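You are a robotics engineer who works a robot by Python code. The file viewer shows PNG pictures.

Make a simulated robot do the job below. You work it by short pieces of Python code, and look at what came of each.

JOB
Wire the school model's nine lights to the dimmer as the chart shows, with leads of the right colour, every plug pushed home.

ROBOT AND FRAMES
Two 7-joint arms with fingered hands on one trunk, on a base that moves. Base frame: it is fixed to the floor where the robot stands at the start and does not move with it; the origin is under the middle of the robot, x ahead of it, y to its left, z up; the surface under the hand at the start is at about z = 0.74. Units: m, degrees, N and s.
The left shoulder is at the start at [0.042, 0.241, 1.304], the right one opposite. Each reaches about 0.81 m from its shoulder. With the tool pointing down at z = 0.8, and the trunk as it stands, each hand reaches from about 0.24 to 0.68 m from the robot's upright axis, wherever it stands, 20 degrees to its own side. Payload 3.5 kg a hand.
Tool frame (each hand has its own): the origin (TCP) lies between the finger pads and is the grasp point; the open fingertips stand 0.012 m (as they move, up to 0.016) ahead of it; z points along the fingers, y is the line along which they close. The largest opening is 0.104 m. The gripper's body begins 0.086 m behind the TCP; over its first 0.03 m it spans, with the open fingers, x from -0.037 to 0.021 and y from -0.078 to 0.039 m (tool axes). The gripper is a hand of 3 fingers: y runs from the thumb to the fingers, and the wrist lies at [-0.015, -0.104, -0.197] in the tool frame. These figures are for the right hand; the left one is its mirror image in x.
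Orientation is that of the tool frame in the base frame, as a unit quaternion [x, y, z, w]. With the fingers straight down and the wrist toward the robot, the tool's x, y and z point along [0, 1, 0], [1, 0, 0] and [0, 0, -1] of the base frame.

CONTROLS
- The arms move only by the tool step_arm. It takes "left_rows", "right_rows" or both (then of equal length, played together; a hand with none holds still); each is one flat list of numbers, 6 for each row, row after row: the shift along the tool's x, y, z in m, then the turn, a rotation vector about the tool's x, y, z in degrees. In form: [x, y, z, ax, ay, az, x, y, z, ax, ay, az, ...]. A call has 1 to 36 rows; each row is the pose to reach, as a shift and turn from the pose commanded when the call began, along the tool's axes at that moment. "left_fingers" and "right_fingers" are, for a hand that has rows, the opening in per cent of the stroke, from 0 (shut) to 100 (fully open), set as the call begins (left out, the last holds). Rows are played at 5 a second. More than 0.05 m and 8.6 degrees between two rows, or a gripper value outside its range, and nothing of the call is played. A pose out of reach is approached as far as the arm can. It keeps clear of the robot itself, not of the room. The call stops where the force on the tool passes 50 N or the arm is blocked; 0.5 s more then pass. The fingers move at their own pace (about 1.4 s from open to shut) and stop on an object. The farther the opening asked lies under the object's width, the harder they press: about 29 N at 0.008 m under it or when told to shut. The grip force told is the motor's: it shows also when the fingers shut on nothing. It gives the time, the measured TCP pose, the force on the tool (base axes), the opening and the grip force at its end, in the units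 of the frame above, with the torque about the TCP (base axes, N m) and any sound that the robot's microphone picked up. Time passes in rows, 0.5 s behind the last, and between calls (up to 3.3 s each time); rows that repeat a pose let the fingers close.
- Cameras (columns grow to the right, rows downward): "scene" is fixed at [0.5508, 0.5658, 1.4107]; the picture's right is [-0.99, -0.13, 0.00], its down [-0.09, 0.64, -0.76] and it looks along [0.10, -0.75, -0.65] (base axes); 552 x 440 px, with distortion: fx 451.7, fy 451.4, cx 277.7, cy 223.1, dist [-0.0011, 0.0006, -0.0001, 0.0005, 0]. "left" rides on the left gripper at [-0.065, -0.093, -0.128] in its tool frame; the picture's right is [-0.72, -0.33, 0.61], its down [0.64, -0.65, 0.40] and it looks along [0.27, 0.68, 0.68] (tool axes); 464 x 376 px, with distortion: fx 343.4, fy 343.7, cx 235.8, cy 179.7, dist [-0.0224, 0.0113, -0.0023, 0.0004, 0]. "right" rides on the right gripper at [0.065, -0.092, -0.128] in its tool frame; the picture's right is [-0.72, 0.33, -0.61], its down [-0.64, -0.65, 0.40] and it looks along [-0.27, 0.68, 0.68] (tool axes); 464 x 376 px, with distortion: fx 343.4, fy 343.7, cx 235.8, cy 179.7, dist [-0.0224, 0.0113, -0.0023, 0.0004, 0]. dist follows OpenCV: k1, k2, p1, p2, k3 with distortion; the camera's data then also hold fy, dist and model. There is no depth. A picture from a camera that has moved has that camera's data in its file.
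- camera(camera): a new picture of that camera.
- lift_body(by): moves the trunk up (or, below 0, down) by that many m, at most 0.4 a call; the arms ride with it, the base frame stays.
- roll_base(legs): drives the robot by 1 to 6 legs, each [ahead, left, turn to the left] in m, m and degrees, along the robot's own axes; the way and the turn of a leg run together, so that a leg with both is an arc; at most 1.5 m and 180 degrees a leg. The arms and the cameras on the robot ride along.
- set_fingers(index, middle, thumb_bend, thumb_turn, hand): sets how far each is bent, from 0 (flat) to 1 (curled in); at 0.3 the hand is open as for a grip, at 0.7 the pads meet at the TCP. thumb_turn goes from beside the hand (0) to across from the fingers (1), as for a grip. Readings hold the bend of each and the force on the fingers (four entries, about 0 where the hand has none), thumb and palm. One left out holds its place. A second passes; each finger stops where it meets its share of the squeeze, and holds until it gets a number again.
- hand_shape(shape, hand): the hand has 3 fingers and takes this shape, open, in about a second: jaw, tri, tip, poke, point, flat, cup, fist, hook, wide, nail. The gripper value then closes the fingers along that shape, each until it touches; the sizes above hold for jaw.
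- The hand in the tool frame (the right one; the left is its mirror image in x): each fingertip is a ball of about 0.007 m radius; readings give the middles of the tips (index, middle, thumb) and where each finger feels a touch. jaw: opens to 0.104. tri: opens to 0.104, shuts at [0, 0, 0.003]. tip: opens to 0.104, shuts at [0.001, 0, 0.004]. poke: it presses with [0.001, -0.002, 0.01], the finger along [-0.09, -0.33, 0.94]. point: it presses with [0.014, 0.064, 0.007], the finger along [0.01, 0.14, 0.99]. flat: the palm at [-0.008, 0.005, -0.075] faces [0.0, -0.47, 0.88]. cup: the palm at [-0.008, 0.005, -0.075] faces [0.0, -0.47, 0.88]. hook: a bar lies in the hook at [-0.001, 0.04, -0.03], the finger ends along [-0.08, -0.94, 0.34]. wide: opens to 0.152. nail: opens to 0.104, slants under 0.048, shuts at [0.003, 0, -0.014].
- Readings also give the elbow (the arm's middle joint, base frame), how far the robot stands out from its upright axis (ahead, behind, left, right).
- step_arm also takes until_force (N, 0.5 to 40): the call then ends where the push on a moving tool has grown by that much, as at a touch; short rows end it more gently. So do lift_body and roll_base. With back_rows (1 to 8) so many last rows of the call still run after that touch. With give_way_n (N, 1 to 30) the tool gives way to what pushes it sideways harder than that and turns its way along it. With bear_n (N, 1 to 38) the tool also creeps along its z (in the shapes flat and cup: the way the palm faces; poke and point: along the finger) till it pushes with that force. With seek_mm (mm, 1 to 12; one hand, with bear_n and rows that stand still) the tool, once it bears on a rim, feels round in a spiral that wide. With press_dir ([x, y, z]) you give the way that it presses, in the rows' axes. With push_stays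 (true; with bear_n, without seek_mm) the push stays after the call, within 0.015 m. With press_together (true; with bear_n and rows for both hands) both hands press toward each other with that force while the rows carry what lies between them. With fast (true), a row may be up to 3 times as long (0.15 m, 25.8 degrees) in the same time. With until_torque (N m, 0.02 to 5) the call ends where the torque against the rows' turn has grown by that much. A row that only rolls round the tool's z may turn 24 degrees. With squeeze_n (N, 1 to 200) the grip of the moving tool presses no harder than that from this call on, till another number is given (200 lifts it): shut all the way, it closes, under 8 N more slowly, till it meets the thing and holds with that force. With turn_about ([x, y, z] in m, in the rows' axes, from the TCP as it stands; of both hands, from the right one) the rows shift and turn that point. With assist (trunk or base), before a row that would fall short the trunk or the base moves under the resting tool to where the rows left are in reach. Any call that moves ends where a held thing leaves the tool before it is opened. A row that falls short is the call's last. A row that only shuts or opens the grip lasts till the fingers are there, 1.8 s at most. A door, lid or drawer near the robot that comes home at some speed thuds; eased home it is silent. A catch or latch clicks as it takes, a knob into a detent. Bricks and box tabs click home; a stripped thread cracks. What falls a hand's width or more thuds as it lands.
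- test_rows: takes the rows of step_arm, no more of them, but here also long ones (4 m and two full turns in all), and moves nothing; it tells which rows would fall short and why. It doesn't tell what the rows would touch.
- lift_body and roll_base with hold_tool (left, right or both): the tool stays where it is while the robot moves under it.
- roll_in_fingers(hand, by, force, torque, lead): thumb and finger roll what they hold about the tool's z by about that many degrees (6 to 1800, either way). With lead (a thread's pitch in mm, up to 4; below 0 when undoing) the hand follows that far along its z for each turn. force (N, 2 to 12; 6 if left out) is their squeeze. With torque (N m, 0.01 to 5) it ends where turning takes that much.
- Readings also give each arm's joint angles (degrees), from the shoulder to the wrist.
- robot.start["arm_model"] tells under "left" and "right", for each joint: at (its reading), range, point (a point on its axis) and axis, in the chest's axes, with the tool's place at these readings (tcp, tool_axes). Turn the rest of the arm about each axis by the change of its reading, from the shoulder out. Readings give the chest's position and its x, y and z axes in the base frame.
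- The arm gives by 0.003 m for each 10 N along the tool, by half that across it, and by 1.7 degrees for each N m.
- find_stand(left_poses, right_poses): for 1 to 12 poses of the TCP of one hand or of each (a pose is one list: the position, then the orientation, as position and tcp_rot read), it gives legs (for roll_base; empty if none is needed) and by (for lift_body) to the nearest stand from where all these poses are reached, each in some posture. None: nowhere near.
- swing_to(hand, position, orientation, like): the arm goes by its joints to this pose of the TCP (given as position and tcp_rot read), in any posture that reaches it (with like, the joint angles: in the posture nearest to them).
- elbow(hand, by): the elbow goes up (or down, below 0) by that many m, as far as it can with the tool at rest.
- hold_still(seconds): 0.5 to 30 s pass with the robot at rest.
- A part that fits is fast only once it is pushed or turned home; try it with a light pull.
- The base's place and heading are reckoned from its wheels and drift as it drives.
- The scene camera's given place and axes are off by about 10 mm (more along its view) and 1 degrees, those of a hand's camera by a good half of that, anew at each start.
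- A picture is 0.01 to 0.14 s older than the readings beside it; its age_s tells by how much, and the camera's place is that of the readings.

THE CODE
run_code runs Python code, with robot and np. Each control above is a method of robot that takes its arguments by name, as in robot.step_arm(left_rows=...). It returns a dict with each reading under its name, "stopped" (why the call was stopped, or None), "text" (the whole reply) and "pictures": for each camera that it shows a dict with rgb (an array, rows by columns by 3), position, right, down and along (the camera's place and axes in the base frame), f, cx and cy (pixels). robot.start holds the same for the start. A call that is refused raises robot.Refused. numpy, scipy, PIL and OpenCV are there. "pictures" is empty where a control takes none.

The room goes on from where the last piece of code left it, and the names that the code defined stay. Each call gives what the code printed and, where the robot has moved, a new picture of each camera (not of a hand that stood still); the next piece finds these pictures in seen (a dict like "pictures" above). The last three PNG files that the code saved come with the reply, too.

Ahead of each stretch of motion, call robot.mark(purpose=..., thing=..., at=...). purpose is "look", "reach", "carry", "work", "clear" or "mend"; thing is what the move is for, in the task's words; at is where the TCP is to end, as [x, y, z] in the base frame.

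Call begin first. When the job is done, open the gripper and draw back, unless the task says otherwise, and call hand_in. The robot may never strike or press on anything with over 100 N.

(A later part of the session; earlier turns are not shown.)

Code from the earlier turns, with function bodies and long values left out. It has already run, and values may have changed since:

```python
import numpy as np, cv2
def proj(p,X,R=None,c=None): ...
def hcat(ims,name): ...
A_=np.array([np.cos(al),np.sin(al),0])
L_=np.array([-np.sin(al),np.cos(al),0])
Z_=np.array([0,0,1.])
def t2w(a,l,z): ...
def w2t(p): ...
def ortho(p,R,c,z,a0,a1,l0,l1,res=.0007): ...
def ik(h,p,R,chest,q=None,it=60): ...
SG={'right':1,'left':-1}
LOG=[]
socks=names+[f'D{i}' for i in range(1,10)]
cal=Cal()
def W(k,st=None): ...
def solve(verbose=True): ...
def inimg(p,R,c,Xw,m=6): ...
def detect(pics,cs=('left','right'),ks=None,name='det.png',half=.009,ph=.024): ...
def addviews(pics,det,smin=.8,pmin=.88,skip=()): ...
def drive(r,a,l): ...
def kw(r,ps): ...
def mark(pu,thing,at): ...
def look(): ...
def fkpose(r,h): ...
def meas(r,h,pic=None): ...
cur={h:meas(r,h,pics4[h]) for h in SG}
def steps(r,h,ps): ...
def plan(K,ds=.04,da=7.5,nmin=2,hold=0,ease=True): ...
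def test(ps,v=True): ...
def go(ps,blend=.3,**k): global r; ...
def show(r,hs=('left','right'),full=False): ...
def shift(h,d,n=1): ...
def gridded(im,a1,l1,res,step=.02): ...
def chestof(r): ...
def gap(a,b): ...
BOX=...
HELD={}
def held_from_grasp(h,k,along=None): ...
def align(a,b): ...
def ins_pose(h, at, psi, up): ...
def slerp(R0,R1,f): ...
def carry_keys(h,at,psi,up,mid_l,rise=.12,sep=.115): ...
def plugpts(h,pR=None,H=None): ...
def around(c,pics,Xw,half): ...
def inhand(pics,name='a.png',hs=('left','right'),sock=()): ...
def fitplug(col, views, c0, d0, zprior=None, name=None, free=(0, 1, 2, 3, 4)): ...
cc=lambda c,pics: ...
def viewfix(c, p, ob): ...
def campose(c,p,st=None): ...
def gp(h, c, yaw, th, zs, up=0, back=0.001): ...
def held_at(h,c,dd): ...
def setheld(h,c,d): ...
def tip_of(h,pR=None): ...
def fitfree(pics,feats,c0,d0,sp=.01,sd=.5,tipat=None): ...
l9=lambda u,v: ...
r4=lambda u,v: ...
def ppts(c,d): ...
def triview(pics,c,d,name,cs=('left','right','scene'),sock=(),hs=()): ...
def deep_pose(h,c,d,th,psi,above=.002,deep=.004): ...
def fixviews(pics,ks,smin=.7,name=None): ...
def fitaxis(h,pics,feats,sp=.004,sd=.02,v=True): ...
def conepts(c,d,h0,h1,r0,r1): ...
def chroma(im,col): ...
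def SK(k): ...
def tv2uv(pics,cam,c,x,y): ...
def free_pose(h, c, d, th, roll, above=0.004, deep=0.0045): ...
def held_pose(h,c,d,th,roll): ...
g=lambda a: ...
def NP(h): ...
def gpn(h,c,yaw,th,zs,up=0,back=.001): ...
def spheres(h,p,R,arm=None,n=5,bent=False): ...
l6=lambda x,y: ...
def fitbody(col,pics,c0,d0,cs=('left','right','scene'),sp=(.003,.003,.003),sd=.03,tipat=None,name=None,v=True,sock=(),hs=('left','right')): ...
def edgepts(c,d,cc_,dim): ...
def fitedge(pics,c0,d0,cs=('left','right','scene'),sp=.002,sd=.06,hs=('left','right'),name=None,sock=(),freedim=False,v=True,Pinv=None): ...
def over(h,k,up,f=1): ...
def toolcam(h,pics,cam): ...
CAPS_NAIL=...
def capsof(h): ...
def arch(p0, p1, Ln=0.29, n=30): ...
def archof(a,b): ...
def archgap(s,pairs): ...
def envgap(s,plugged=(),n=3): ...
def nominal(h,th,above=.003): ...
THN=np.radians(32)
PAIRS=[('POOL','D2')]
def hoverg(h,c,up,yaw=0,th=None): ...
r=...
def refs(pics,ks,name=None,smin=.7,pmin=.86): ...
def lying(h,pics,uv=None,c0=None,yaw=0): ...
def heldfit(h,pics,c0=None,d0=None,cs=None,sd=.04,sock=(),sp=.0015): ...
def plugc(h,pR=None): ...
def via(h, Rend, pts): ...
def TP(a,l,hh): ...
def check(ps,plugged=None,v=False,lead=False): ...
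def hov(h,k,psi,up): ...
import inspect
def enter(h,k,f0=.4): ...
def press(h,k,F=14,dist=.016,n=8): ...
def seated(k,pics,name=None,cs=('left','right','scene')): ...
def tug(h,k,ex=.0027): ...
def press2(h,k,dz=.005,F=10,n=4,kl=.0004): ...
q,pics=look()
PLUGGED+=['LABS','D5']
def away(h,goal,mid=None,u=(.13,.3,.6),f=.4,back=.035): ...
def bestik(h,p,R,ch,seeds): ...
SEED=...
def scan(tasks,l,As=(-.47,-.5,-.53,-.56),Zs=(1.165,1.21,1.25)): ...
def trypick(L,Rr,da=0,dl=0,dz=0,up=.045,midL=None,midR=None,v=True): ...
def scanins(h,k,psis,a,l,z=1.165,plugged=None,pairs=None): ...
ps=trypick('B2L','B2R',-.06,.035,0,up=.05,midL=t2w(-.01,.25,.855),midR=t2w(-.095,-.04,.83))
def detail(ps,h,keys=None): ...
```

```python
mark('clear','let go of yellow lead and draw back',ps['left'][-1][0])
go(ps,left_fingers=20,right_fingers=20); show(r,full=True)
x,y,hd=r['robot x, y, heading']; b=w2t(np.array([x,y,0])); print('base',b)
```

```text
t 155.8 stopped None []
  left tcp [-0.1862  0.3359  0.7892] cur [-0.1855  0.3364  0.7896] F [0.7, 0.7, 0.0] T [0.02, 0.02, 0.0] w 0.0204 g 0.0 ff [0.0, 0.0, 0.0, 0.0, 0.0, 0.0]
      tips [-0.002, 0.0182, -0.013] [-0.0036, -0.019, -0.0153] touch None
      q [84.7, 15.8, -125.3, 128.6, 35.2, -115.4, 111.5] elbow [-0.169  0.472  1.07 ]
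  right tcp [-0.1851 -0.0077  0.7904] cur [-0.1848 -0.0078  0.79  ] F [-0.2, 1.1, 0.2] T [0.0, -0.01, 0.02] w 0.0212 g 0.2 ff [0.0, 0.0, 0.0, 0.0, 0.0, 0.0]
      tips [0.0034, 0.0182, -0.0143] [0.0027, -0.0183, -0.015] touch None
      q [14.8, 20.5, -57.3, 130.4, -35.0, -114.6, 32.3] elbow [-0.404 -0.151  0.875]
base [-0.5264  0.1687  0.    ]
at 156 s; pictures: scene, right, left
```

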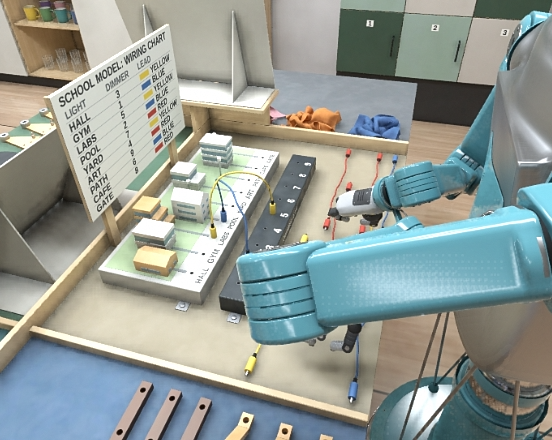

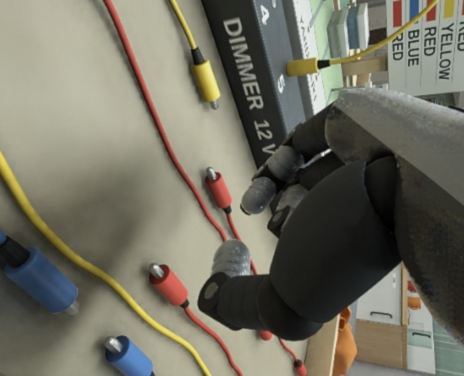

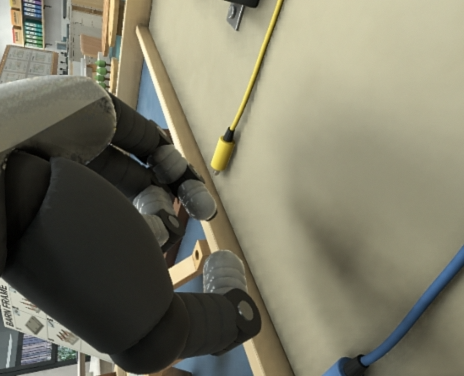

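```python
def restand(a,l,purpose,thing,at):
    global r,q,pics
    mark(purpose,thing,at)
    r=drive(r,a,l); LOG.append(r); print(r['stopped'],r['robot x, y, heading'])
    cal.T.append(cal.T[-1].copy()); cal.stand+=1
    for h in SG: cur[h]=meas(r,h)
    q,pics=look()
restand(-.5264-.06,.1687+.035,'reach','blue lead',hoverg('left',W('B2L'),.05)[0])
show(r,full=True)
det=detect(pics,half=.012)
print({c:{k:(round(d['sc'],2),(np.array(d['off'])*1e3).round(1).tolist()) for k,d in det[c].items()} for c in det})
```

```text
None [0.1355, 0.0698, -8.1]
t 157.1 stopped None []
  left tcp [-0.2443  0.3696  0.7894] cur [-0.2443  0.3696  0.7894] F [-0.5, 0.2, -0.4] T [0.01, 0.01, -0.01] w 0.0204 g 0.1 ff [0.1, 0.0, 0.1, 0.0, 0.0, 0.0]
      tips [-0.002, 0.0182, -0.013] [-0.0036, -0.019, -0.0153] touch None
      q [84.7, 15.9, -125.1, 128.6, 35.2, -115.3, 111.4] elbow [-0.226  0.506  1.072]
  right tcp [-0.2447  0.026   0.7917] cur [-0.2447  0.026   0.7917] F [-0.8, -0.7, -0.2] T [-0.01, 0.0, 0.02] w 0.0212 g 0.1 ff [0.0, 0.0, 0.0, 0.0, 0.0, 0.0]
      tips [0.0034, 0.0182, -0.0143] [0.0027, -0.0183, -0.015] touch None
      q [14.8, 20.5, -57.3, 130.5, -35.0, -114.6, 32.4] elbow [-0.463 -0.121  0.875]
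{'left': {'Y1L': (0.94, [0.4, 1.8, 0.0]), 'B2L': (0.88, [0.0, 1.3, 0.0])}, 'right': {'YARD': (0.71, [4.8, -1.8, 0.0]), 'D4': (0.56, [3.8, -1.0, 0.0]), 'Y1R': (0.93, [-0.5, 0.5, 0.0]), 'B2R': (0.93, [-1.3, 0.1, 0.0]), 'Y3R': (0.84, [-1.4, 0.0, 0.0]), 'R2L': (0.5, [-2.1, -3.7, 0.0]), 'R2R': (0.82, [1.7, 5.5, 0.0]), 'R3L': (0.55, [-1.7, -1.2, 0.0]), 'B3L': (0.65, [-3.8, -3.1, 0.0])}}
at 157 s; pictures: scene, right, left, det.png
```

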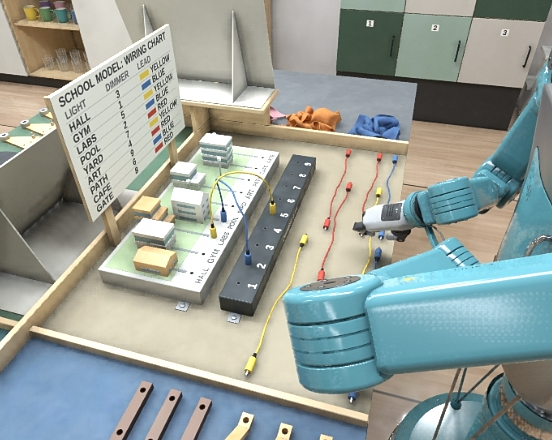

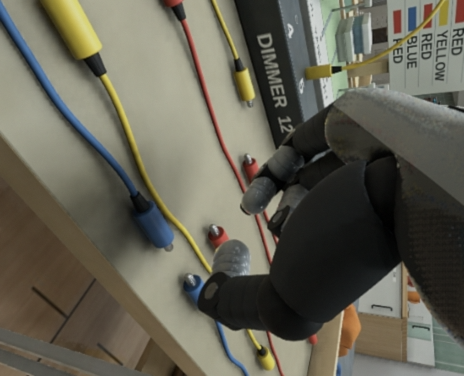

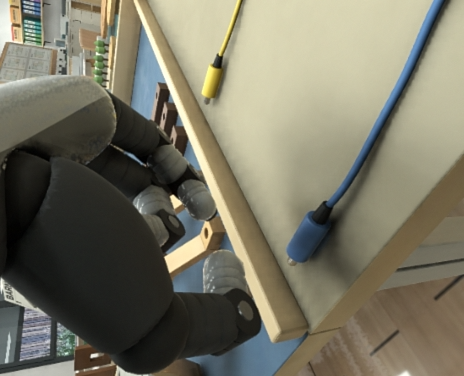

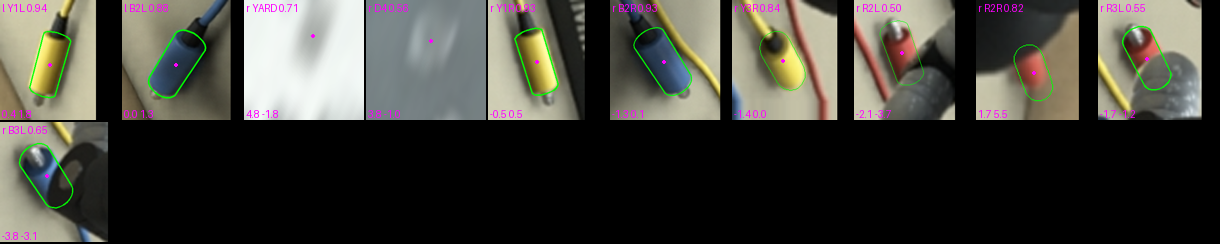

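```python
cL,yL,iL=lying('left',pics,c0=W('B2L')); cR,yR,iR=lying('right',pics,c0=W('B2R'))
print(w2t(cL),np.degrees(yL),w2t(cR),np.degrees(yR)); hcat([iL,iR],'a.png')
```

```text
edge [('left', 55)] shift [-0.  -0.   0.1] c [-0.246   0.3652  0.747 ] d [ 0.013  1.    -0.019] tip [-0.2457  0.3872  0.7466] rms 0.45 
edge [('right', 47)] shift [-0.   0.   0.1] c [-0.2458  0.0356  0.747 ] d [ 0.02  -0.999 -0.025] tip [-0.2454  0.0136  0.7465] rms 0.62 
[-0.246   0.3652  0.747 ] -0.7632844235546793 [-0.2458  0.0356  0.747 ] 1.1680145033496097
at 157 s; pictures: a.png
```

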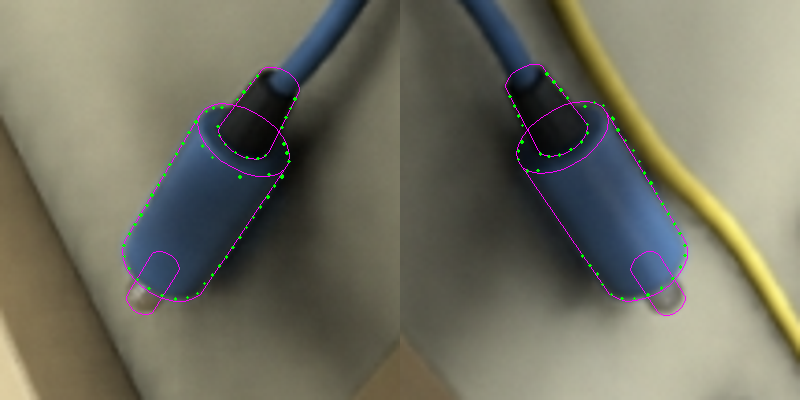

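```python
def topview(h,pics,a0,a1,l0,l1,z=.743,res=.0002,step=.01):
    return gridded(ortho(pics[h],*campose(h,pics[h]),z,a0,a1,l0,l1,res),a1,l1,res,step)
topview('right',pics,-.28,-.17,-.03,.16).save('a.png')
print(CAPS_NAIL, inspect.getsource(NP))
```

```text
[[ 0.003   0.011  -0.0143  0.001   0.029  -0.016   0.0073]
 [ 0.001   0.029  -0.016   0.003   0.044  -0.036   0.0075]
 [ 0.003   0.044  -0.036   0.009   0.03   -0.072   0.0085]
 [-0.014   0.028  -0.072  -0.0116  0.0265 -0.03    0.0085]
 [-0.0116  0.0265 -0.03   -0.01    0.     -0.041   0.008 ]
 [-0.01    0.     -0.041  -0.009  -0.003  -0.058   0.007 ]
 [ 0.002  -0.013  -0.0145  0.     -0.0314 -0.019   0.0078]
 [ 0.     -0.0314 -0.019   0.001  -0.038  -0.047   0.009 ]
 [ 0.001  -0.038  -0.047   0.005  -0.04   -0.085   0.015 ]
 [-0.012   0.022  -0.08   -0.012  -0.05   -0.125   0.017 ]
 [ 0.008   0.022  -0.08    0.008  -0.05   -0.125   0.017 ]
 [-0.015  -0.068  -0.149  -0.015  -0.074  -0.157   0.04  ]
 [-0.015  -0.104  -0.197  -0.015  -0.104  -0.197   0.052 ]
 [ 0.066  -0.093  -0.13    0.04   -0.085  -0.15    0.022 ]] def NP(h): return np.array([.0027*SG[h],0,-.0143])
at 157 s; pictures: a.png
```

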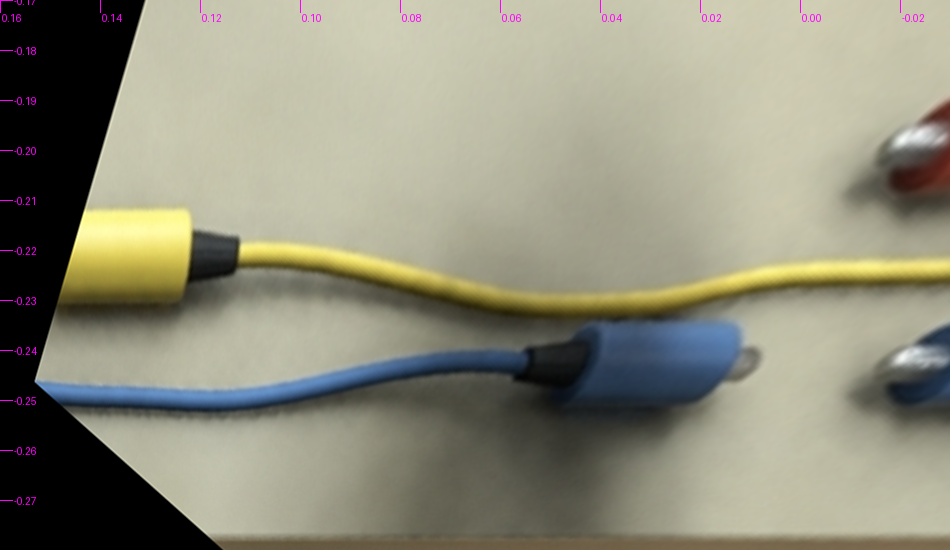

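```python
def down(cs,ups,thing,op=20):
    G={h:hoverg(h,c,ups[h],y) for h,(c,y) in cs.items()}
    K={h:[(.55,G[h][0]+.016*Z_,G[h][1]),(1,*G[h])] for h in G}
    ps=plan(K,ds=.012,da=6,nmin=6); ok=test(ps)
    if not ok: return
    mark('reach',thing,list(G.values())[0][0])
    go(ps,blend=0,**{h+'_fingers':op for h in G}); show(r,tuple(G))
down({'left':(cL,yL),'right':(cR-.003*A_,yR)},{'left':-.002,'right':-.002},'blue lead')
```

```text
7 rows: every row is in reach
t 158.8 stopped None []
  left tcp [-0.2466  0.3721  0.7388] cur [-0.2459  0.3721  0.7378] F [0.1, -0.7, -0.3] T [0.0, 0.04, 0.02] w 0.0204 g 0.1 ff [0.0, 0.0, 0.0, 0.0, 0.0, 0.0]
      tips [-0.002, 0.0182, -0.013] [-0.0036, -0.019, -0.0153] touch None
  right tcp [-0.2483  0.0294  0.7381] cur [-0.2487  0.0288  0.7378] F [0.1, -0.9, 4.4] T [0.04, -0.09, -0.07] w 0.0216 g 0.0 ff [0.1, 0.1, 0.1, 0.0, 0.1, 0.0]
      tips [0.0034, 0.0182, -0.0143] [0.0027, -0.0183, -0.015] touch None
at 159 s; pictures: scene, right, left
```

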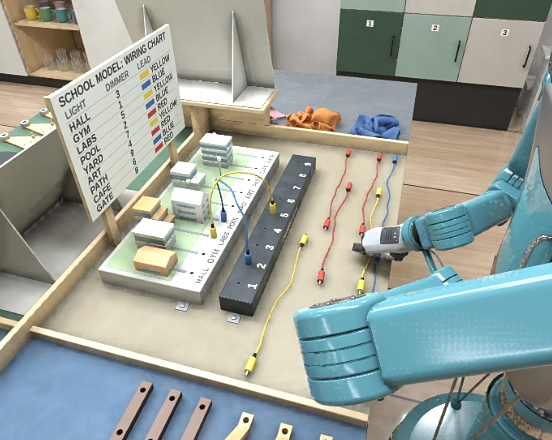

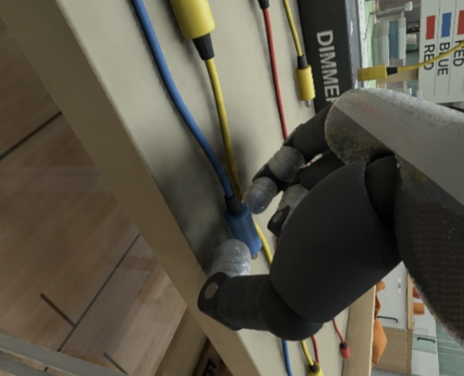

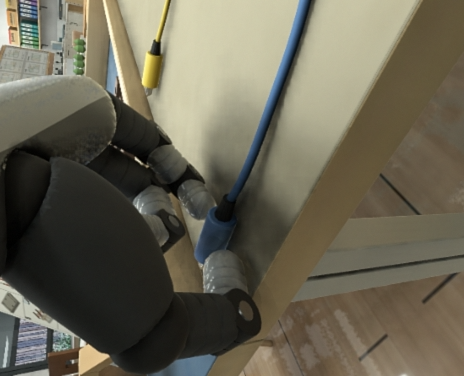

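```python
def close(dz,thing,sq=10):
    ps={h:[(cur[h][0]-dz[h]*Z_,cur[h][1])]*4 for h in dz}
    mark('reach',thing,list(ps.values())[0][-1][0])
    go(ps,blend=0,squeeze_n=sq,**{h+'_fingers':0 for h in dz}); show(r,tuple(dz))
close({'left':.0015,'right':0},'grip blue plugs')
q,pics=look()
ims=[]
for h in SG:
    HELD[h]=nominal(h,THN); c,d=heldfit(h,pics,cs=(h,),sd=.1); ims+=fitedge.ims
    p,R=cur[h]; print(h,(R.T@(c-p)*1e3).round(1),(HELD[h]['c']*1e3).round(1),(R.T@d).round(3),HELD[h]['d'].round(3))
hcat(ims,'a.png')
```

```text
t 160.1 stopped None []
  left tcp [-0.2465  0.3724  0.7378] cur [-0.2459  0.3721  0.7363] F [0.5, -1.2, 3.6] T [-0.09, 0.01, -0.01] w 0.0096 g 10.2 ff [9.2, 0.0, 0.0, 0.0, 8.4, 0.0]
      tips [-0.0033, 0.0099, -0.0139] [-0.0029, -0.0132, -0.0166] touch [[-0.0021, 0.0056, -0.0101], None, [-0.0024, -0.0083, -0.0111]]
  right tcp [-0.2469  0.0303  0.7389] cur [-0.2487  0.0288  0.7378] F [1.4, -1.2, 4.0] T [0.02, -0.08, -0.03] w 0.0111 g 9.7 ff [5.0, 0.1, 0.0, 0.0, 5.1, 0.0]
      tips [0.0032, 0.0113, -0.0142] [0.0027, -0.0129, -0.0147] touch [[-0.0001, 0.0066, -0.0097], None, [0.0001, -0.007, -0.0092]]
edge [('right', 37)] shift [-0.2  0.3  0.1] c [-0.2495  0.0371  0.7465] d [ 0.023 -1.    -0.018] tip [-0.249   0.0152  0.7461] rms 0.6 
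right [  2.5  -0.6 -11.8] [ 2.4 -1.  -9.6] [-0.838  0.002  0.545] [-0.848  0.     0.53 ]
edge [('left', 22)] shift [-0.1 -0.3  0.1] c [-0.2465  0.3642  0.7442] d [-0.047  0.999  0.01 ] tip [-0.2475  0.3862  0.7444] rms 0.77 
left [ -2.5  -0.5 -10.8] [-2.4 -1.  -9.6] [ 0.852 -0.06   0.521] [0.848 0.    0.53 ]
at 160 s; pictures: scene, right, left, a.png
```

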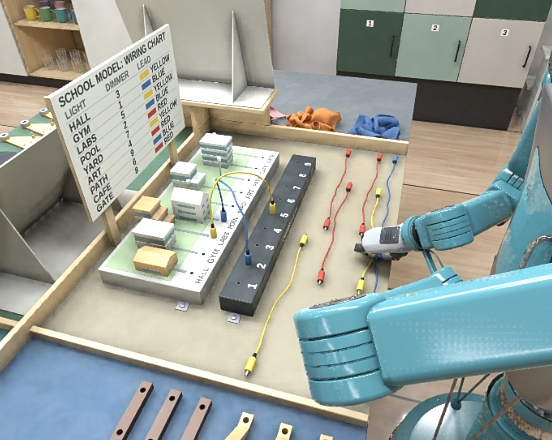

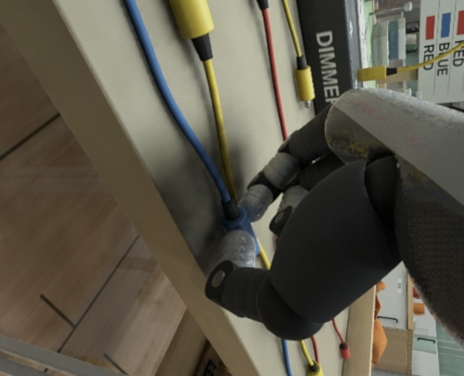

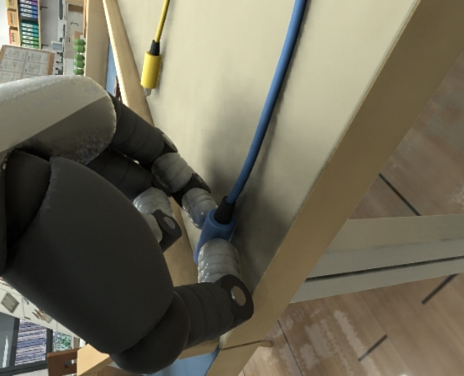

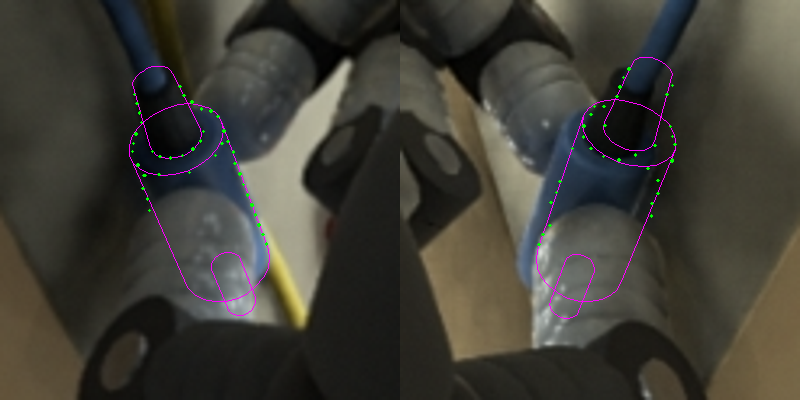

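```python
def lift(thing,dz=.04,inw=.012,fw=.0,n=5):
    ps={}
    for h in SG:
        p,R=cur[h]; ps[h]=[(p+dz*u*Z_+(SG[h]*L_*inw+fw*A_)*max(0,(u-.2)/.8)**1.5,R) for u in (np.arange(1,n+1)/n)]
    test(ps); mark('carry',thing,ps['left'][-1][0]); go(ps); show(r)
print(SG)
lift('blue lead',.04,.012,.0)
```

```text
{'right': 1, 'left': -1}
5 rows: every row is in reach
t 161.9 stopped None []
  left tcp [-0.2461  0.3599  0.7761] cur [-0.2459  0.3601  0.7762] F [-0.8, -0.5, -0.3] T [0.02, 0.03, -0.01] w 0.0077 g 4.9 ff [3.5, 0.0, 0.0, 0.0, 3.5, 0.1]
      tips [-0.0041, 0.0101, -0.012] [-0.0035, -0.0138, -0.0147] touch [[-0.0042, 0.0047, -0.0119], None, [-0.0035, -0.0082, -0.0132]]
  right tcp [-0.2488  0.0418  0.7772] cur [-0.2487  0.0411  0.7776] F [-0.5, -0.8, -0.5] T [0.0, 0.01, 0.01] w 0.0085 g 9.8 ff [7.6, 0.0, 0.0, 0.0, 7.6, 0.0]
      tips [0.0032, 0.0113, -0.0142] [0.0037, -0.0137, -0.0154] touch [[0.0001, 0.0045, -0.0087], None, [0.0002, -0.0066, -0.0092]]
at 162 s; pictures: scene, right, left
```

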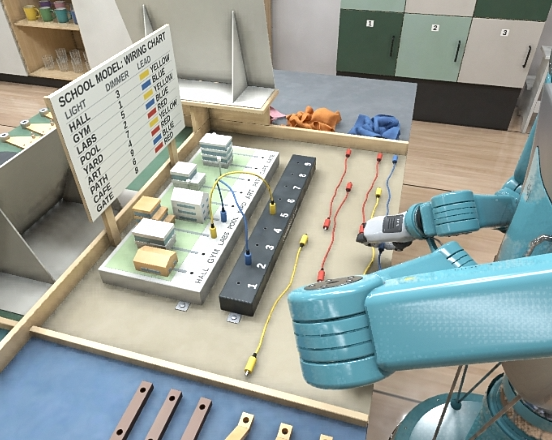

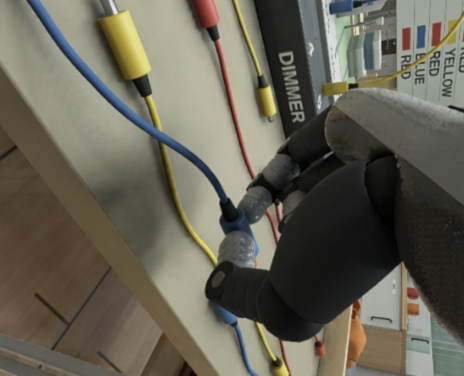

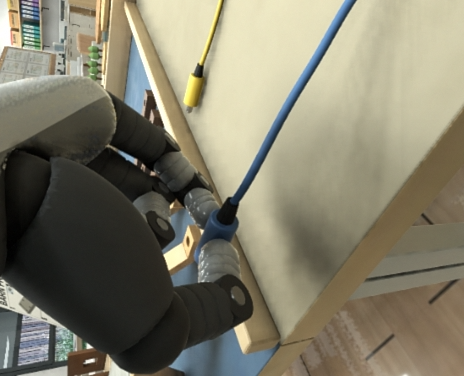

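```python
restand(-.524,.28,'carry','blue lead to GYM and dimmer 1',cur['left'][0]+.062*A_+.076*L_)
show(r,full=True); print(w2t(chestof(r)[0]))
ims=[]
for h in SG:
    c,d=heldfit(h,pics,cs=(h,),sd=.1); ims+=fitedge.ims
    p,R=cur[h]; print(h,(R.T@(c-p)*1e3).round(1),(HELD[h]['c']*1e3).round(1),(R.T@d).round(3),HELD[h]['d'].round(3))
hcat(ims,'a.png')
det=detect(pics,half=.012)
print({c:{k:(round(d['sc'],2),(np.array(d['off'])*1e3).round(1).tolist()) for k,d in det[c].items()} for c in det})
```

```text
None [0.2006, 0.1363, -7.8]
t 163.3 stopped None []
  left tcp [-0.1883  0.438   0.7753] cur [-0.1883  0.438   0.7753] F [-0.5, -0.5, 0.1] T [0.05, 0.0, -0.04] w 0.0077 g 4.3 ff [3.6, 0.0, 0.0, 0.1, 3.6, 0.0]
      tips [-0.0041, 0.0101, -0.012] [-0.0035, -0.0138, -0.0147] touch [[-0.0035, 0.0052, -0.0125], None, [-0.003, -0.0085, -0.0134]]
      q [82.7, 13.9, -125.9, 125.8, 34.1, -114.6, 111.6] elbow [-0.169  0.57   1.063]
  right tcp [-0.1892  0.1185  0.7771] cur [-0.1892  0.1185  0.7771] F [0.1, 0.0, -0.2] T [-0.02, 0.05, 0.02] w 0.0085 g 10.1 ff [7.6, 0.0, 0.1, 0.0, 7.6, 0.0]
      tips [0.0032, 0.0113, -0.0142] [0.0037, -0.0137, -0.0154] touch [[0.0008, 0.0042, -0.0089], None, [0.0003, -0.0072, -0.0095]]
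      q [4.1, 12.2, -50.2, 127.2, -45.3, -104.2, 23.5] elbow [-0.455 -0.005  0.863]
[-0.4692  0.2807  1.1667]
edge [('right', 40)] shift [ 0.1 -0.2 -0. ] c [-0.1917  0.1243  0.7834] d [-0.013 -0.999  0.042] tip [-0.192   0.1024  0.7843] rms 0.64 
right [ 1.6 -2.3 -8.5] [ 2.4 -1.  -9.6] [-0.867 -0.039  0.497] [-0.848  0.     0.53 ]
edge [('left', 45)] shift [-0.4 -0.3  0.2] c [-0.1902  0.4284  0.783 ] d [-0.018  0.999  0.033] tip [-0.1906  0.4504  0.7838] rms 0.73 
left [ -4.   -1.8 -11.6] [-2.4 -1.  -9.6] [ 0.865 -0.026  0.502] [0.848 0.    0.53 ]
{'left': {}, 'right': {'GATE': (0.54, [6.8, -1.8, 0.0]), 'D3': (0.64, [0.8, -1.2, 0.0]), 'Y1R': (0.63, [1.4, 6.4, 0.0]), 'R1L': (0.7, [-0.6, -0.5, 0.0]), 'Y3L': (0.84, [-1.4, 0.1, 0.0])}}
at 163 s; pictures: scene, right, left, a.png, det.png
```

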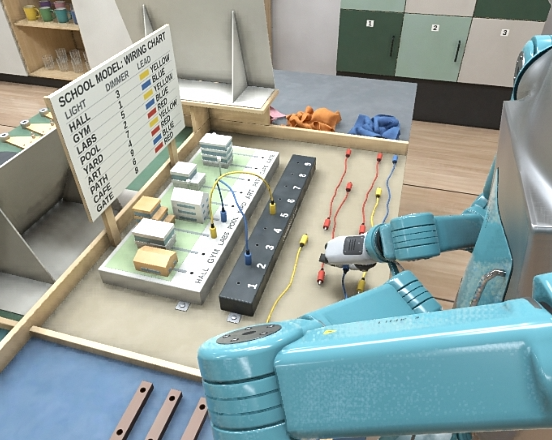

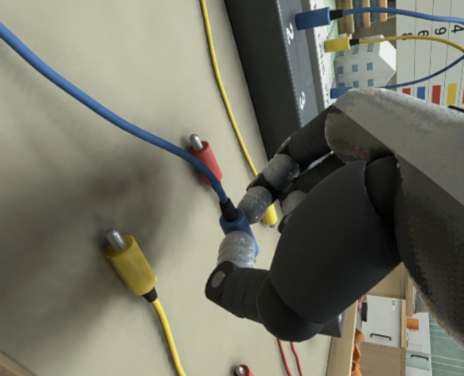

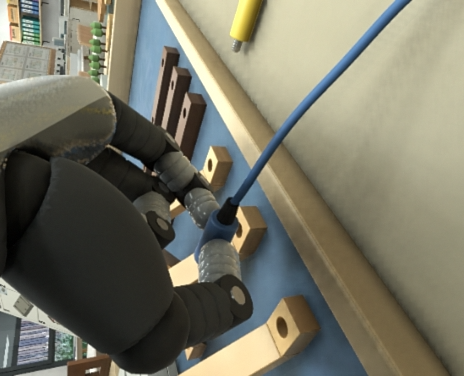

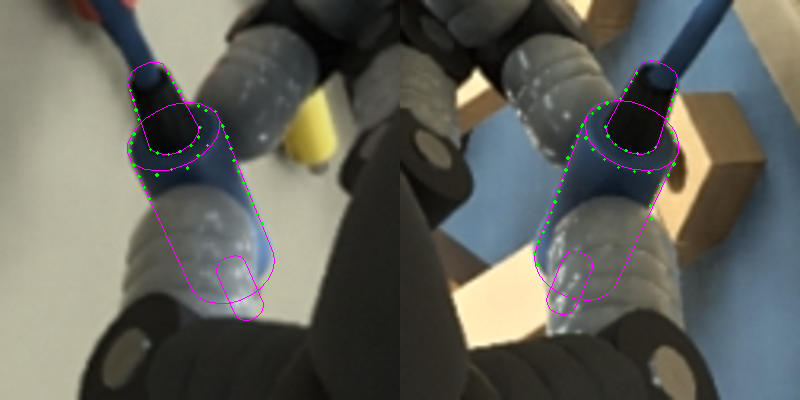

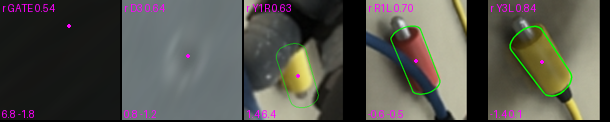

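```python
cL,RL=hov('left','GYM',57,.012)
def waitpose(h,a,l,hh,psi):
    p,R=ins_pose(h,TP(a,l,hh-.022),psi,0); return plugc(h,(p,R)),R
for (a,l,hh,psi) in[(-.09,.13,.12,10),(-.10,.13,.10,10),(-.10,.14,.08,15),(-.08,.12,.10,20),(-.10,.15,.10,5)]:
    cR,RR=waitpose('right',a,l,hh,psi)
    K={'left':via('left',RL,[(.3,TP(-.10,.385,.045),.3),(.6,TP(.02,.30,.075),.75),(.85,TP(.09,.2,.06),1),(1,cL,1)]),
       'right':via('right',RR,[(.3,TP(-.14,.135,.04),.3),(.6,TP(-.11,.13,hh*.8),.75),(1,cR,1)])}
    ps=plan(K,ds=.04,da=8); print((a,l,hh,psi)); check(ps,lead=True); test(ps)
```

```text
(-0.09, 0.13, 0.12, 10)
28 rows; hand gap 0.015 joint margin 2.0
    left env [((0.007, 26), 'box2'), ((0.024, 0), 'box11'), ((0.025, 27), 'box1')] arch [((0.026, 27), 'POOL'), ((0.045, 27), 'LABS')]
    right env [((0.042, 0), 'box12'), ((0.083, 8), 'box0'), ((0.108, 7), 'D2')] arch [((0.099, 26), 'POOL'), ((0.125, 21), 'LABS')]
    boot spread [0.256 0.252 0.248 0.244 0.239 0.233 0.227 0.221 0.215 0.209 0.205 0.202 0.2   0.199 0.199 0.2   0.198 0.198 0.198 0.2   0.202 0.203 0.203 0.203 0.205 0.206
 0.208 0.209]
28 rows: every row is in reach
(-0.1, 0.13, 0.1, 10)
28 rows; hand gap 0.015 joint margin 2.0
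    left env [((0.007, 26), 'box2'), ((0.024, 0), 'box11'), ((0.025, 27), 'box1')] arch [((0.026, 27), 'POOL'), ((0.045, 27), 'LABS')]
    right env [((0.042, 0), 'box12'), ((0.084, 8), 'box0'), ((0.108, 8), 'D2')] arch [((0.103, 9), 'POOL'), ((0.127, 17), 'LABS')]
    boot spread [0.256 0.252 0.248 0.244 0.239 0.233 0.227 0.221 0.215 0.209 0.205 0.202 0.2   0.198 0.198 0.199 0.198 0.197 0.198 0.2   0.202 0.204 0.204 0.205 0.206 0.208
 0.21  0.211]
28 rows: every row is in reach
(-0.1, 0.14, 0.08, 15)
27 rows; hand gap 0.016 joint margin 2.0
    left env [((0.007, 25), 'box2'), ((0.024, 0), 'box11'), ((0.025, 26), 'box1')] arch [((0.026, 26), 'POOL'), ((0.045, 26), 'LABS')]
    right env [((0.043, 0), 'box12'), ((0.083, 8), 'box0'), ((0.107, 8), 'D2')] arch [((0.101, 21), 'POOL'), ((0.124, 15), 'LABS')]
    boot spread [0.256 0.252 0.248 0.243 0.238 0.232 0.225 0.219 0.213 0.208 0.204 0.201 0.2   0.199 0.199 0.198 0.197 0.196 0.197 0.199 0.2   0.199 0.199 0.2   0.201 0.203
 0.204]
27 rows: every row is in reach
(-0.08, 0.12, 0.1, 20)
27 rows; hand gap 0.018 joint margin 2.0
    left env [((0.007, 25), 'box2'), ((0.024, 0), 'box11'), ((0.025, 26), 'box1')] arch [((0.026, 26), 'POOL'), ((0.045, 26), 'LABS')]
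    right env [((0.042, 0), 'box12'), ((0.082, 8), 'box0'), ((0.106, 8), 'D2')] arch [((0.09, 26), 'POOL'), ((0.102, 26), 'LABS')]
    boot spread [0.256 0.252 0.248 0.243 0.238 0.232 0.225 0.219 0.213 0.208 0.204 0.201 0.199 0.199 0.199 0.198 0.196 0.195 0.195 0.196 0.196 0.195 0.194 0.193 0.194 0.194
 0.195]
27 rows: every row is in reach
(-0.1, 0.15, 0.1, 5)
29 rows; hand gap 0.013 joint margin 2.0
    left env [((0.007, 27), 'box2'), ((0.024, 0), 'box11'), ((0.025, 28), 'box1')] arch [((0.026, 28), 'POOL'), ((0.045, 28), 'LABS')]
    right env [((0.042, 0), 'box12'), ((0.084, 8), 'box0'), ((0.109, 8), 'D2')] arch [((0.101, 25), 'POOL'), ((0.13, 14), 'LABS')]
    boot spread [0.256 0.253 0.249 0.245 0.24  0.234 0.229 0.223 0.217 0.211 0.207 0.203 0.201 0.199 0.199 0.199 0.198 0.196 0.196 0.196 0.198 0.2   0.2   0.2   0.201 0.203
 0.205 0.207 0.209]
29 rows: every row is in reach
at 163 s; pictures: scene
```

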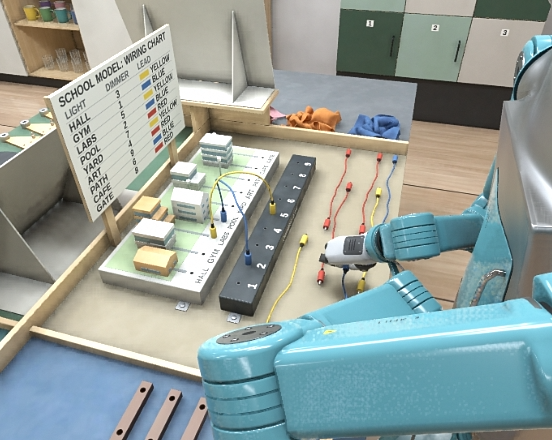

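```python
cR,RR=waitpose('right',-.085,.125,.11,18)
K={'left':via('left',RL,[(.3,TP(-.085,.385,.045),.3),(.6,TP(.025,.295,.07),.75),(.85,TP(.083,.198,.055),1),(1,cL,1)]),
   'right':via('right',RR,[(.3,TP(-.15,.12,.035),.3),(.6,TP(-.115,.118,.085),.75),(1,cR,1)])}
ps=plan(K,ds=.04,da=8); check(ps,v=True); test(ps)
```

```text
27 rows; hand gap [0.029 0.03  0.031 0.032 0.034 0.036 0.039 0.043 0.046 0.053 0.06  0.068 0.076 0.083 0.091 0.093 0.086 0.079 0.075 0.073 0.074 0.073 0.065 0.058 0.052 0.047
 0.044] joint margin 2.3
    left env [((0.007, 26), 'box2'), ((0.024, 0), 'box11'), ((0.025, 26), 'box1')] arch [((0.026, 26), 'POOL'), ((0.045, 26), 'LABS')]
    right env [((0.042, 0), 'box12'), ((0.088, 8), 'box0'), ((0.114, 26), 'D2')] arch [((0.094, 26), 'POOL'), ((0.111, 25), 'LABS')]
    boot spread [0.257 0.256 0.254 0.252 0.249 0.245 0.241 0.237 0.233 0.229 0.225 0.222 0.218 0.215 0.213 0.21  0.204 0.2   0.198 0.196 0.196 0.196 0.197 0.199 0.2   0.201
 0.202]
27 rows: every row is in reach
at 163 s; pictures: scene
```

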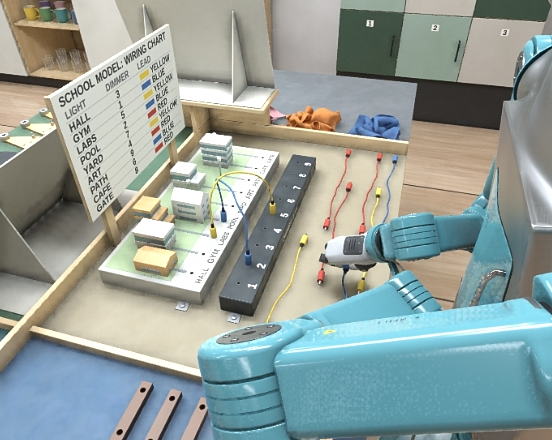

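```python
mark('carry','blue lead to GYM',ps['left'][-1][0])
go(ps); show(r,full=True)
q,pics=look()
det=detect(pics,half=.012,ks=socks)
print({c:{k:(round(d['sc'],2),(np.array(d['off'])*1e3).round(1).tolist()) for k,d in det[c].items()} for c in det})
```

```text
t 169.1 stopped None []
  left tcp [0.1015 0.1635 0.807 ] cur [0.1015 0.1632 0.8062] F [-1.2, 0.1, 0.3] T [-0.02, 0.0, 0.02] w 0.0077 g 4.5 ff [3.8, 0.0, 0.1, 0.0, 3.9, 0.0]
      tips [-0.004, 0.0099, -0.0141] [-0.0028, -0.0138, -0.0139] touch [[-0.0036, 0.0055, -0.0118], None, [-0.0028, -0.0078, -0.0138]]
      q [60.1, -1.1, -84.0, 62.4, -15.3, -48.7, 153.7] elbow [-0.213  0.486  0.974]
  right tcp [-0.0779  0.1266  0.8824] cur [-0.0781  0.1263  0.882 ] F [-0.4, 0.5, 0.1] T [0.02, 0.01, 0.03] w 0.0085 g 9.6 ff [7.5, 0.0, 0.0, 0.0, 7.5, 0.1]
      tips [0.0032, 0.0113, -0.0142] [0.0037, -0.0137, -0.0154] touch [[0.0006, 0.0057, -0.0091], None, [0.0001, -0.0066, -0.0096]]
      q [3.0, 13.5, -41.2, 132.6, -51.8, -85.7, 125.0] elbow [-0.457 -0.014  0.866]
{'left': {}, 'right': {'HALL': (0.51, [6.8, -1.2, 0.0]), 'ART': (0.93, [-1.8, 2.6, 0.0]), 'PATH': (0.92, [-1.8, 3.2, 0.0]), 'CAFE': (0.91, [-2.0, 3.8, 0.0]), 'GATE': (0.9, [-2.0, 4.4, 0.0]), 'D9': (0.57, [-1.4, 4.4, 0.0])}}
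at 169 s; pictures: scene, right, left, det.png
```

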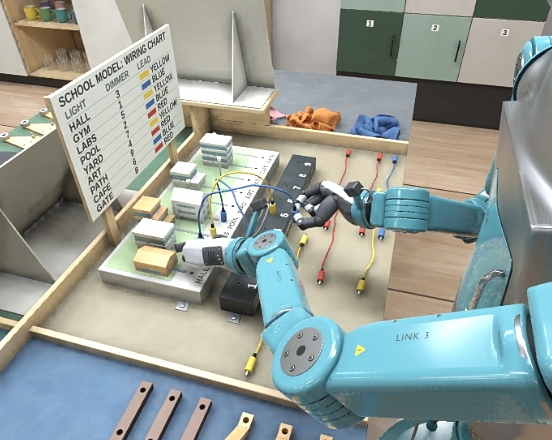

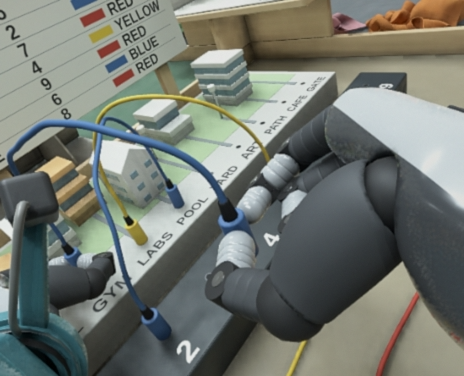

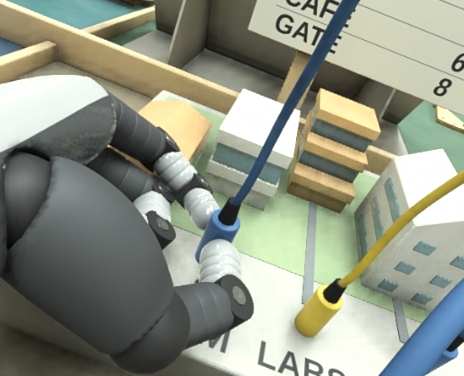

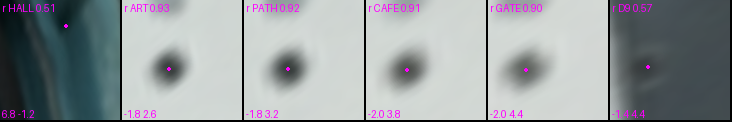

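```python
def seatobs(cam,pics,k):
    p=pics[cam]; R,cc_=campose(cam,p); c=W(k)+.0128*Z_
    if not inimg(p,R,cc_,c,15): return None
    d=-Z_
    for i in range(2):
        c,d=fitedge(pics,c,-Z_,cs=(cam,),sd=.01,Pinv=np.diag([1/.003,1/.003,1/.0001]),v=False); c[2]=W(k)[2]+.0128
    off=w2t(c)-w2t(W(k)); print(cam,k,'off',(off[:2]*1e3).round(1),'d',d.round(3))
    return dict(uv=proj(p,(c-.0128*Z_)[None],R,cc_)[0],sc=.95,im=fitedge.ims[0],off=off)
so={c:{k:seatobs(c,pics,k) for k in ks} for c,ks in(('left',['LABS']),('right',['LABS','POOL','D2']))}
hcat([o['im'] for c in so for o in so[c].values()],'a.png')
```

```text
left LABS off [-0.9  0.2] d [-0.011  0.011 -1.   ]
right LABS off [-0.8  1.1] d [ 0.003  0.004 -1.   ]
right POOL off [-1.7  1.1] d [ 0.042  0.014 -0.999]
right D2 off [-1.7  1.3] d [ 0.011 -0.003 -1.   ]
at 169 s; pictures: a.png
```

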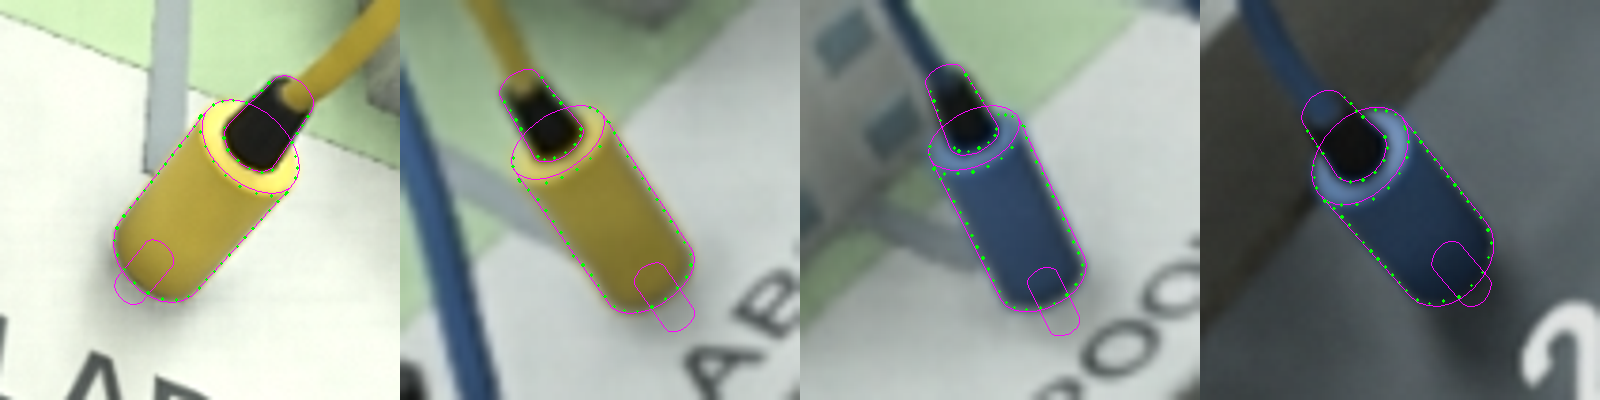

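```python
def merge(det,so,smin=.7):
    out={c:{k:d for k,d in det.get(c,{}).items() if d['sc']>smin} for c in('left','right')}
    for c in so:
        for k,o in so[c].items():
            if o is not None and np.linalg.norm(o['off'][:2])<.006: out[c][k]=o
    return out
def fixall(pics,seat={},smin=.7,add=False,name='det.png'):
    det=detect(pics,half=.012,ks=socks,name=name); so={c:{k:seatobs(c,pics,k) for k in ks} for c,ks in seat.items()}
    D=merge(det,so,smin)
    if add: addviews(pics,D,smin=smin); solve(False); print('T',cal.T[-1],[ (v['cam'],v['res'].mean(0).round(2),v['res'].std(0).round(2)) for v in cal.views[-2:]])
    for c in D:
        ob={k:d['uv'] for k,d in D[c].items()}
        if ob: print(c,list(ob),(viewfix(c,pics[c],ob)[:3]*1e3).round(1))
    return so
print(cal.T)
so=fixall(pics,{'left':['LABS'],'right':['LABS','POOL','D2']},add=True)
c,d=heldfit('left',pics,sock=['GYM']); hcat(fitedge.ims,'a.png'); print(w2t(W('GYM')))
p,R=cur['left']; print((R.T@(c-p)*1e3).round(1),(R.T@d).round(3))
```

```text
[array([ 0.6837, -0.2109, -0.141 ]), array([ 0.6848, -0.2121, -0.1395]), array([ 0.6848, -0.2121, -0.1395]), array([ 0.6848, -0.2121, -0.1395])]
left LABS off [-0.9  0.2] d [-0.011  0.011 -1.   ]
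right LABS off [-0.8  1.1] d [ 0.003  0.004 -1.   ]
right POOL off [-1.7  1.1] d [ 0.042  0.014 -0.999]
right D2 off [-1.7  1.3] d [ 0.011 -0.003 -1.   ]
T [ 0.6841 -0.2118 -0.1375] [('left', array([-0.25, -0.04]), array([0., 0.])), ('right', array([ 0.19, -0.74]), array([0.18, 0.32]))]
left ['LABS'] [ 0.   0.1 -0. ]
right ['ART', 'PATH', 'CAFE', 'GATE', 'LABS', 'POOL', 'D2'] [ 0.  -0.1  0.3]
edge [('left', 46), ('right', 9), ('scene', 6)] shift [-0.1  0.   0.1] c [0.0966 0.1695 0.813 ] d [-0.01   0.036 -0.999] tip [0.0964 0.1703 0.7911] rms 0.38 
[0.0971 0.1682 0.7788]
[ -1.1  -1.3 -11.1] [0.867 0.012 0.499]
at 169 s; pictures: det.png, a.png
```

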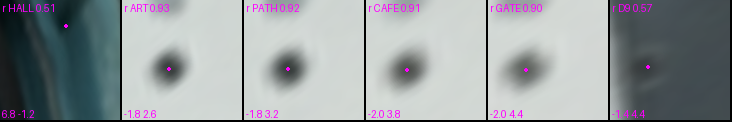

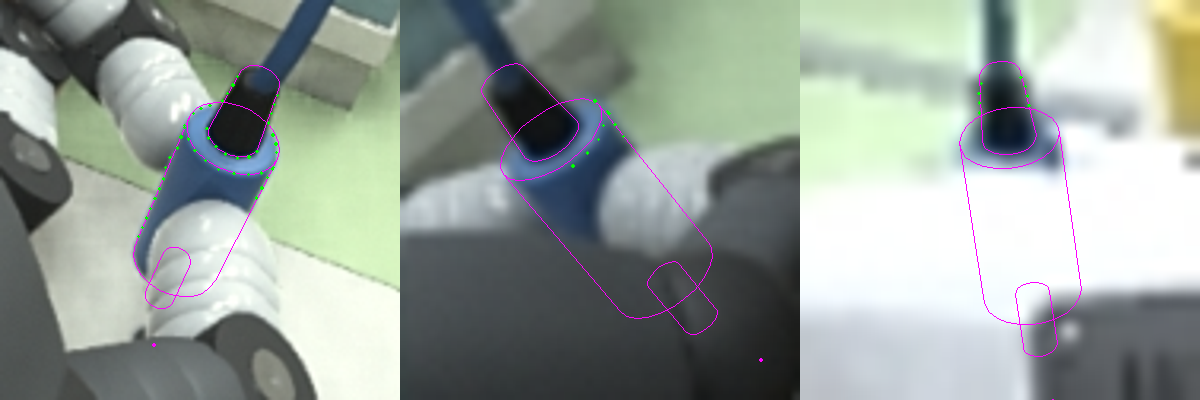

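```python
setheld('left',c,d)
enter('left','GYM',.5)
q,pics=look()
so=fixall(pics,{'left':['LABS'],'right':['LABS','D2']},name=None)
c,d=heldfit('left',pics,sock=['GYM']); hcat(fitedge.ims,'a.png')
```

```text
t 171.9 stopped stopped in row 11 (left hand): the force on the tool changed by as much as was asked; the commanded pose now lies on the row's line, as far along as the tool got []
  left tcp [0.1037 0.1607 0.792 ] cur [0.1032 0.161  0.792 ] F [0.8, -0.8, -0.5] T [-0.04, 0.02, 0.0] w 0.0078 g 10.4 ff [8.0, 0.0, 0.0, 0.0, 8.5, 0.1]
      tips [-0.0029, 0.0101, -0.0143] [-0.0027, -0.0129, -0.0146] touch [[-0.0014, 0.0052, -0.0096], None, [-0.0018, -0.0078, -0.0106]]
tip rel socket [ 0.3 -0.1 -2.3]
left LABS off [-0.4  0.4] d [-0.009  0.01  -1.   ]
right LABS off [0.4 0.3] d [ 0.001  0.003 -1.   ]
right D2 off [-0.3  0.7] d [ 0.012 -0.004 -1.   ]
left ['LABS'] [ 0.1 -0.3  0.2]
right ['ART', 'PATH', 'CAFE', 'GATE', 'LABS', 'D2'] [-0.  -0.1  0.3]
edge [('left', 47), ('right', 0), ('scene', 16)] shift [-0.  0. -0.] c [0.0982 0.1672 0.7985] d [-0.049  0.05  -0.997] tip [0.0971 0.1683 0.7765] rms 0.33
at 172 s; pictures: scene, left, a.png
```

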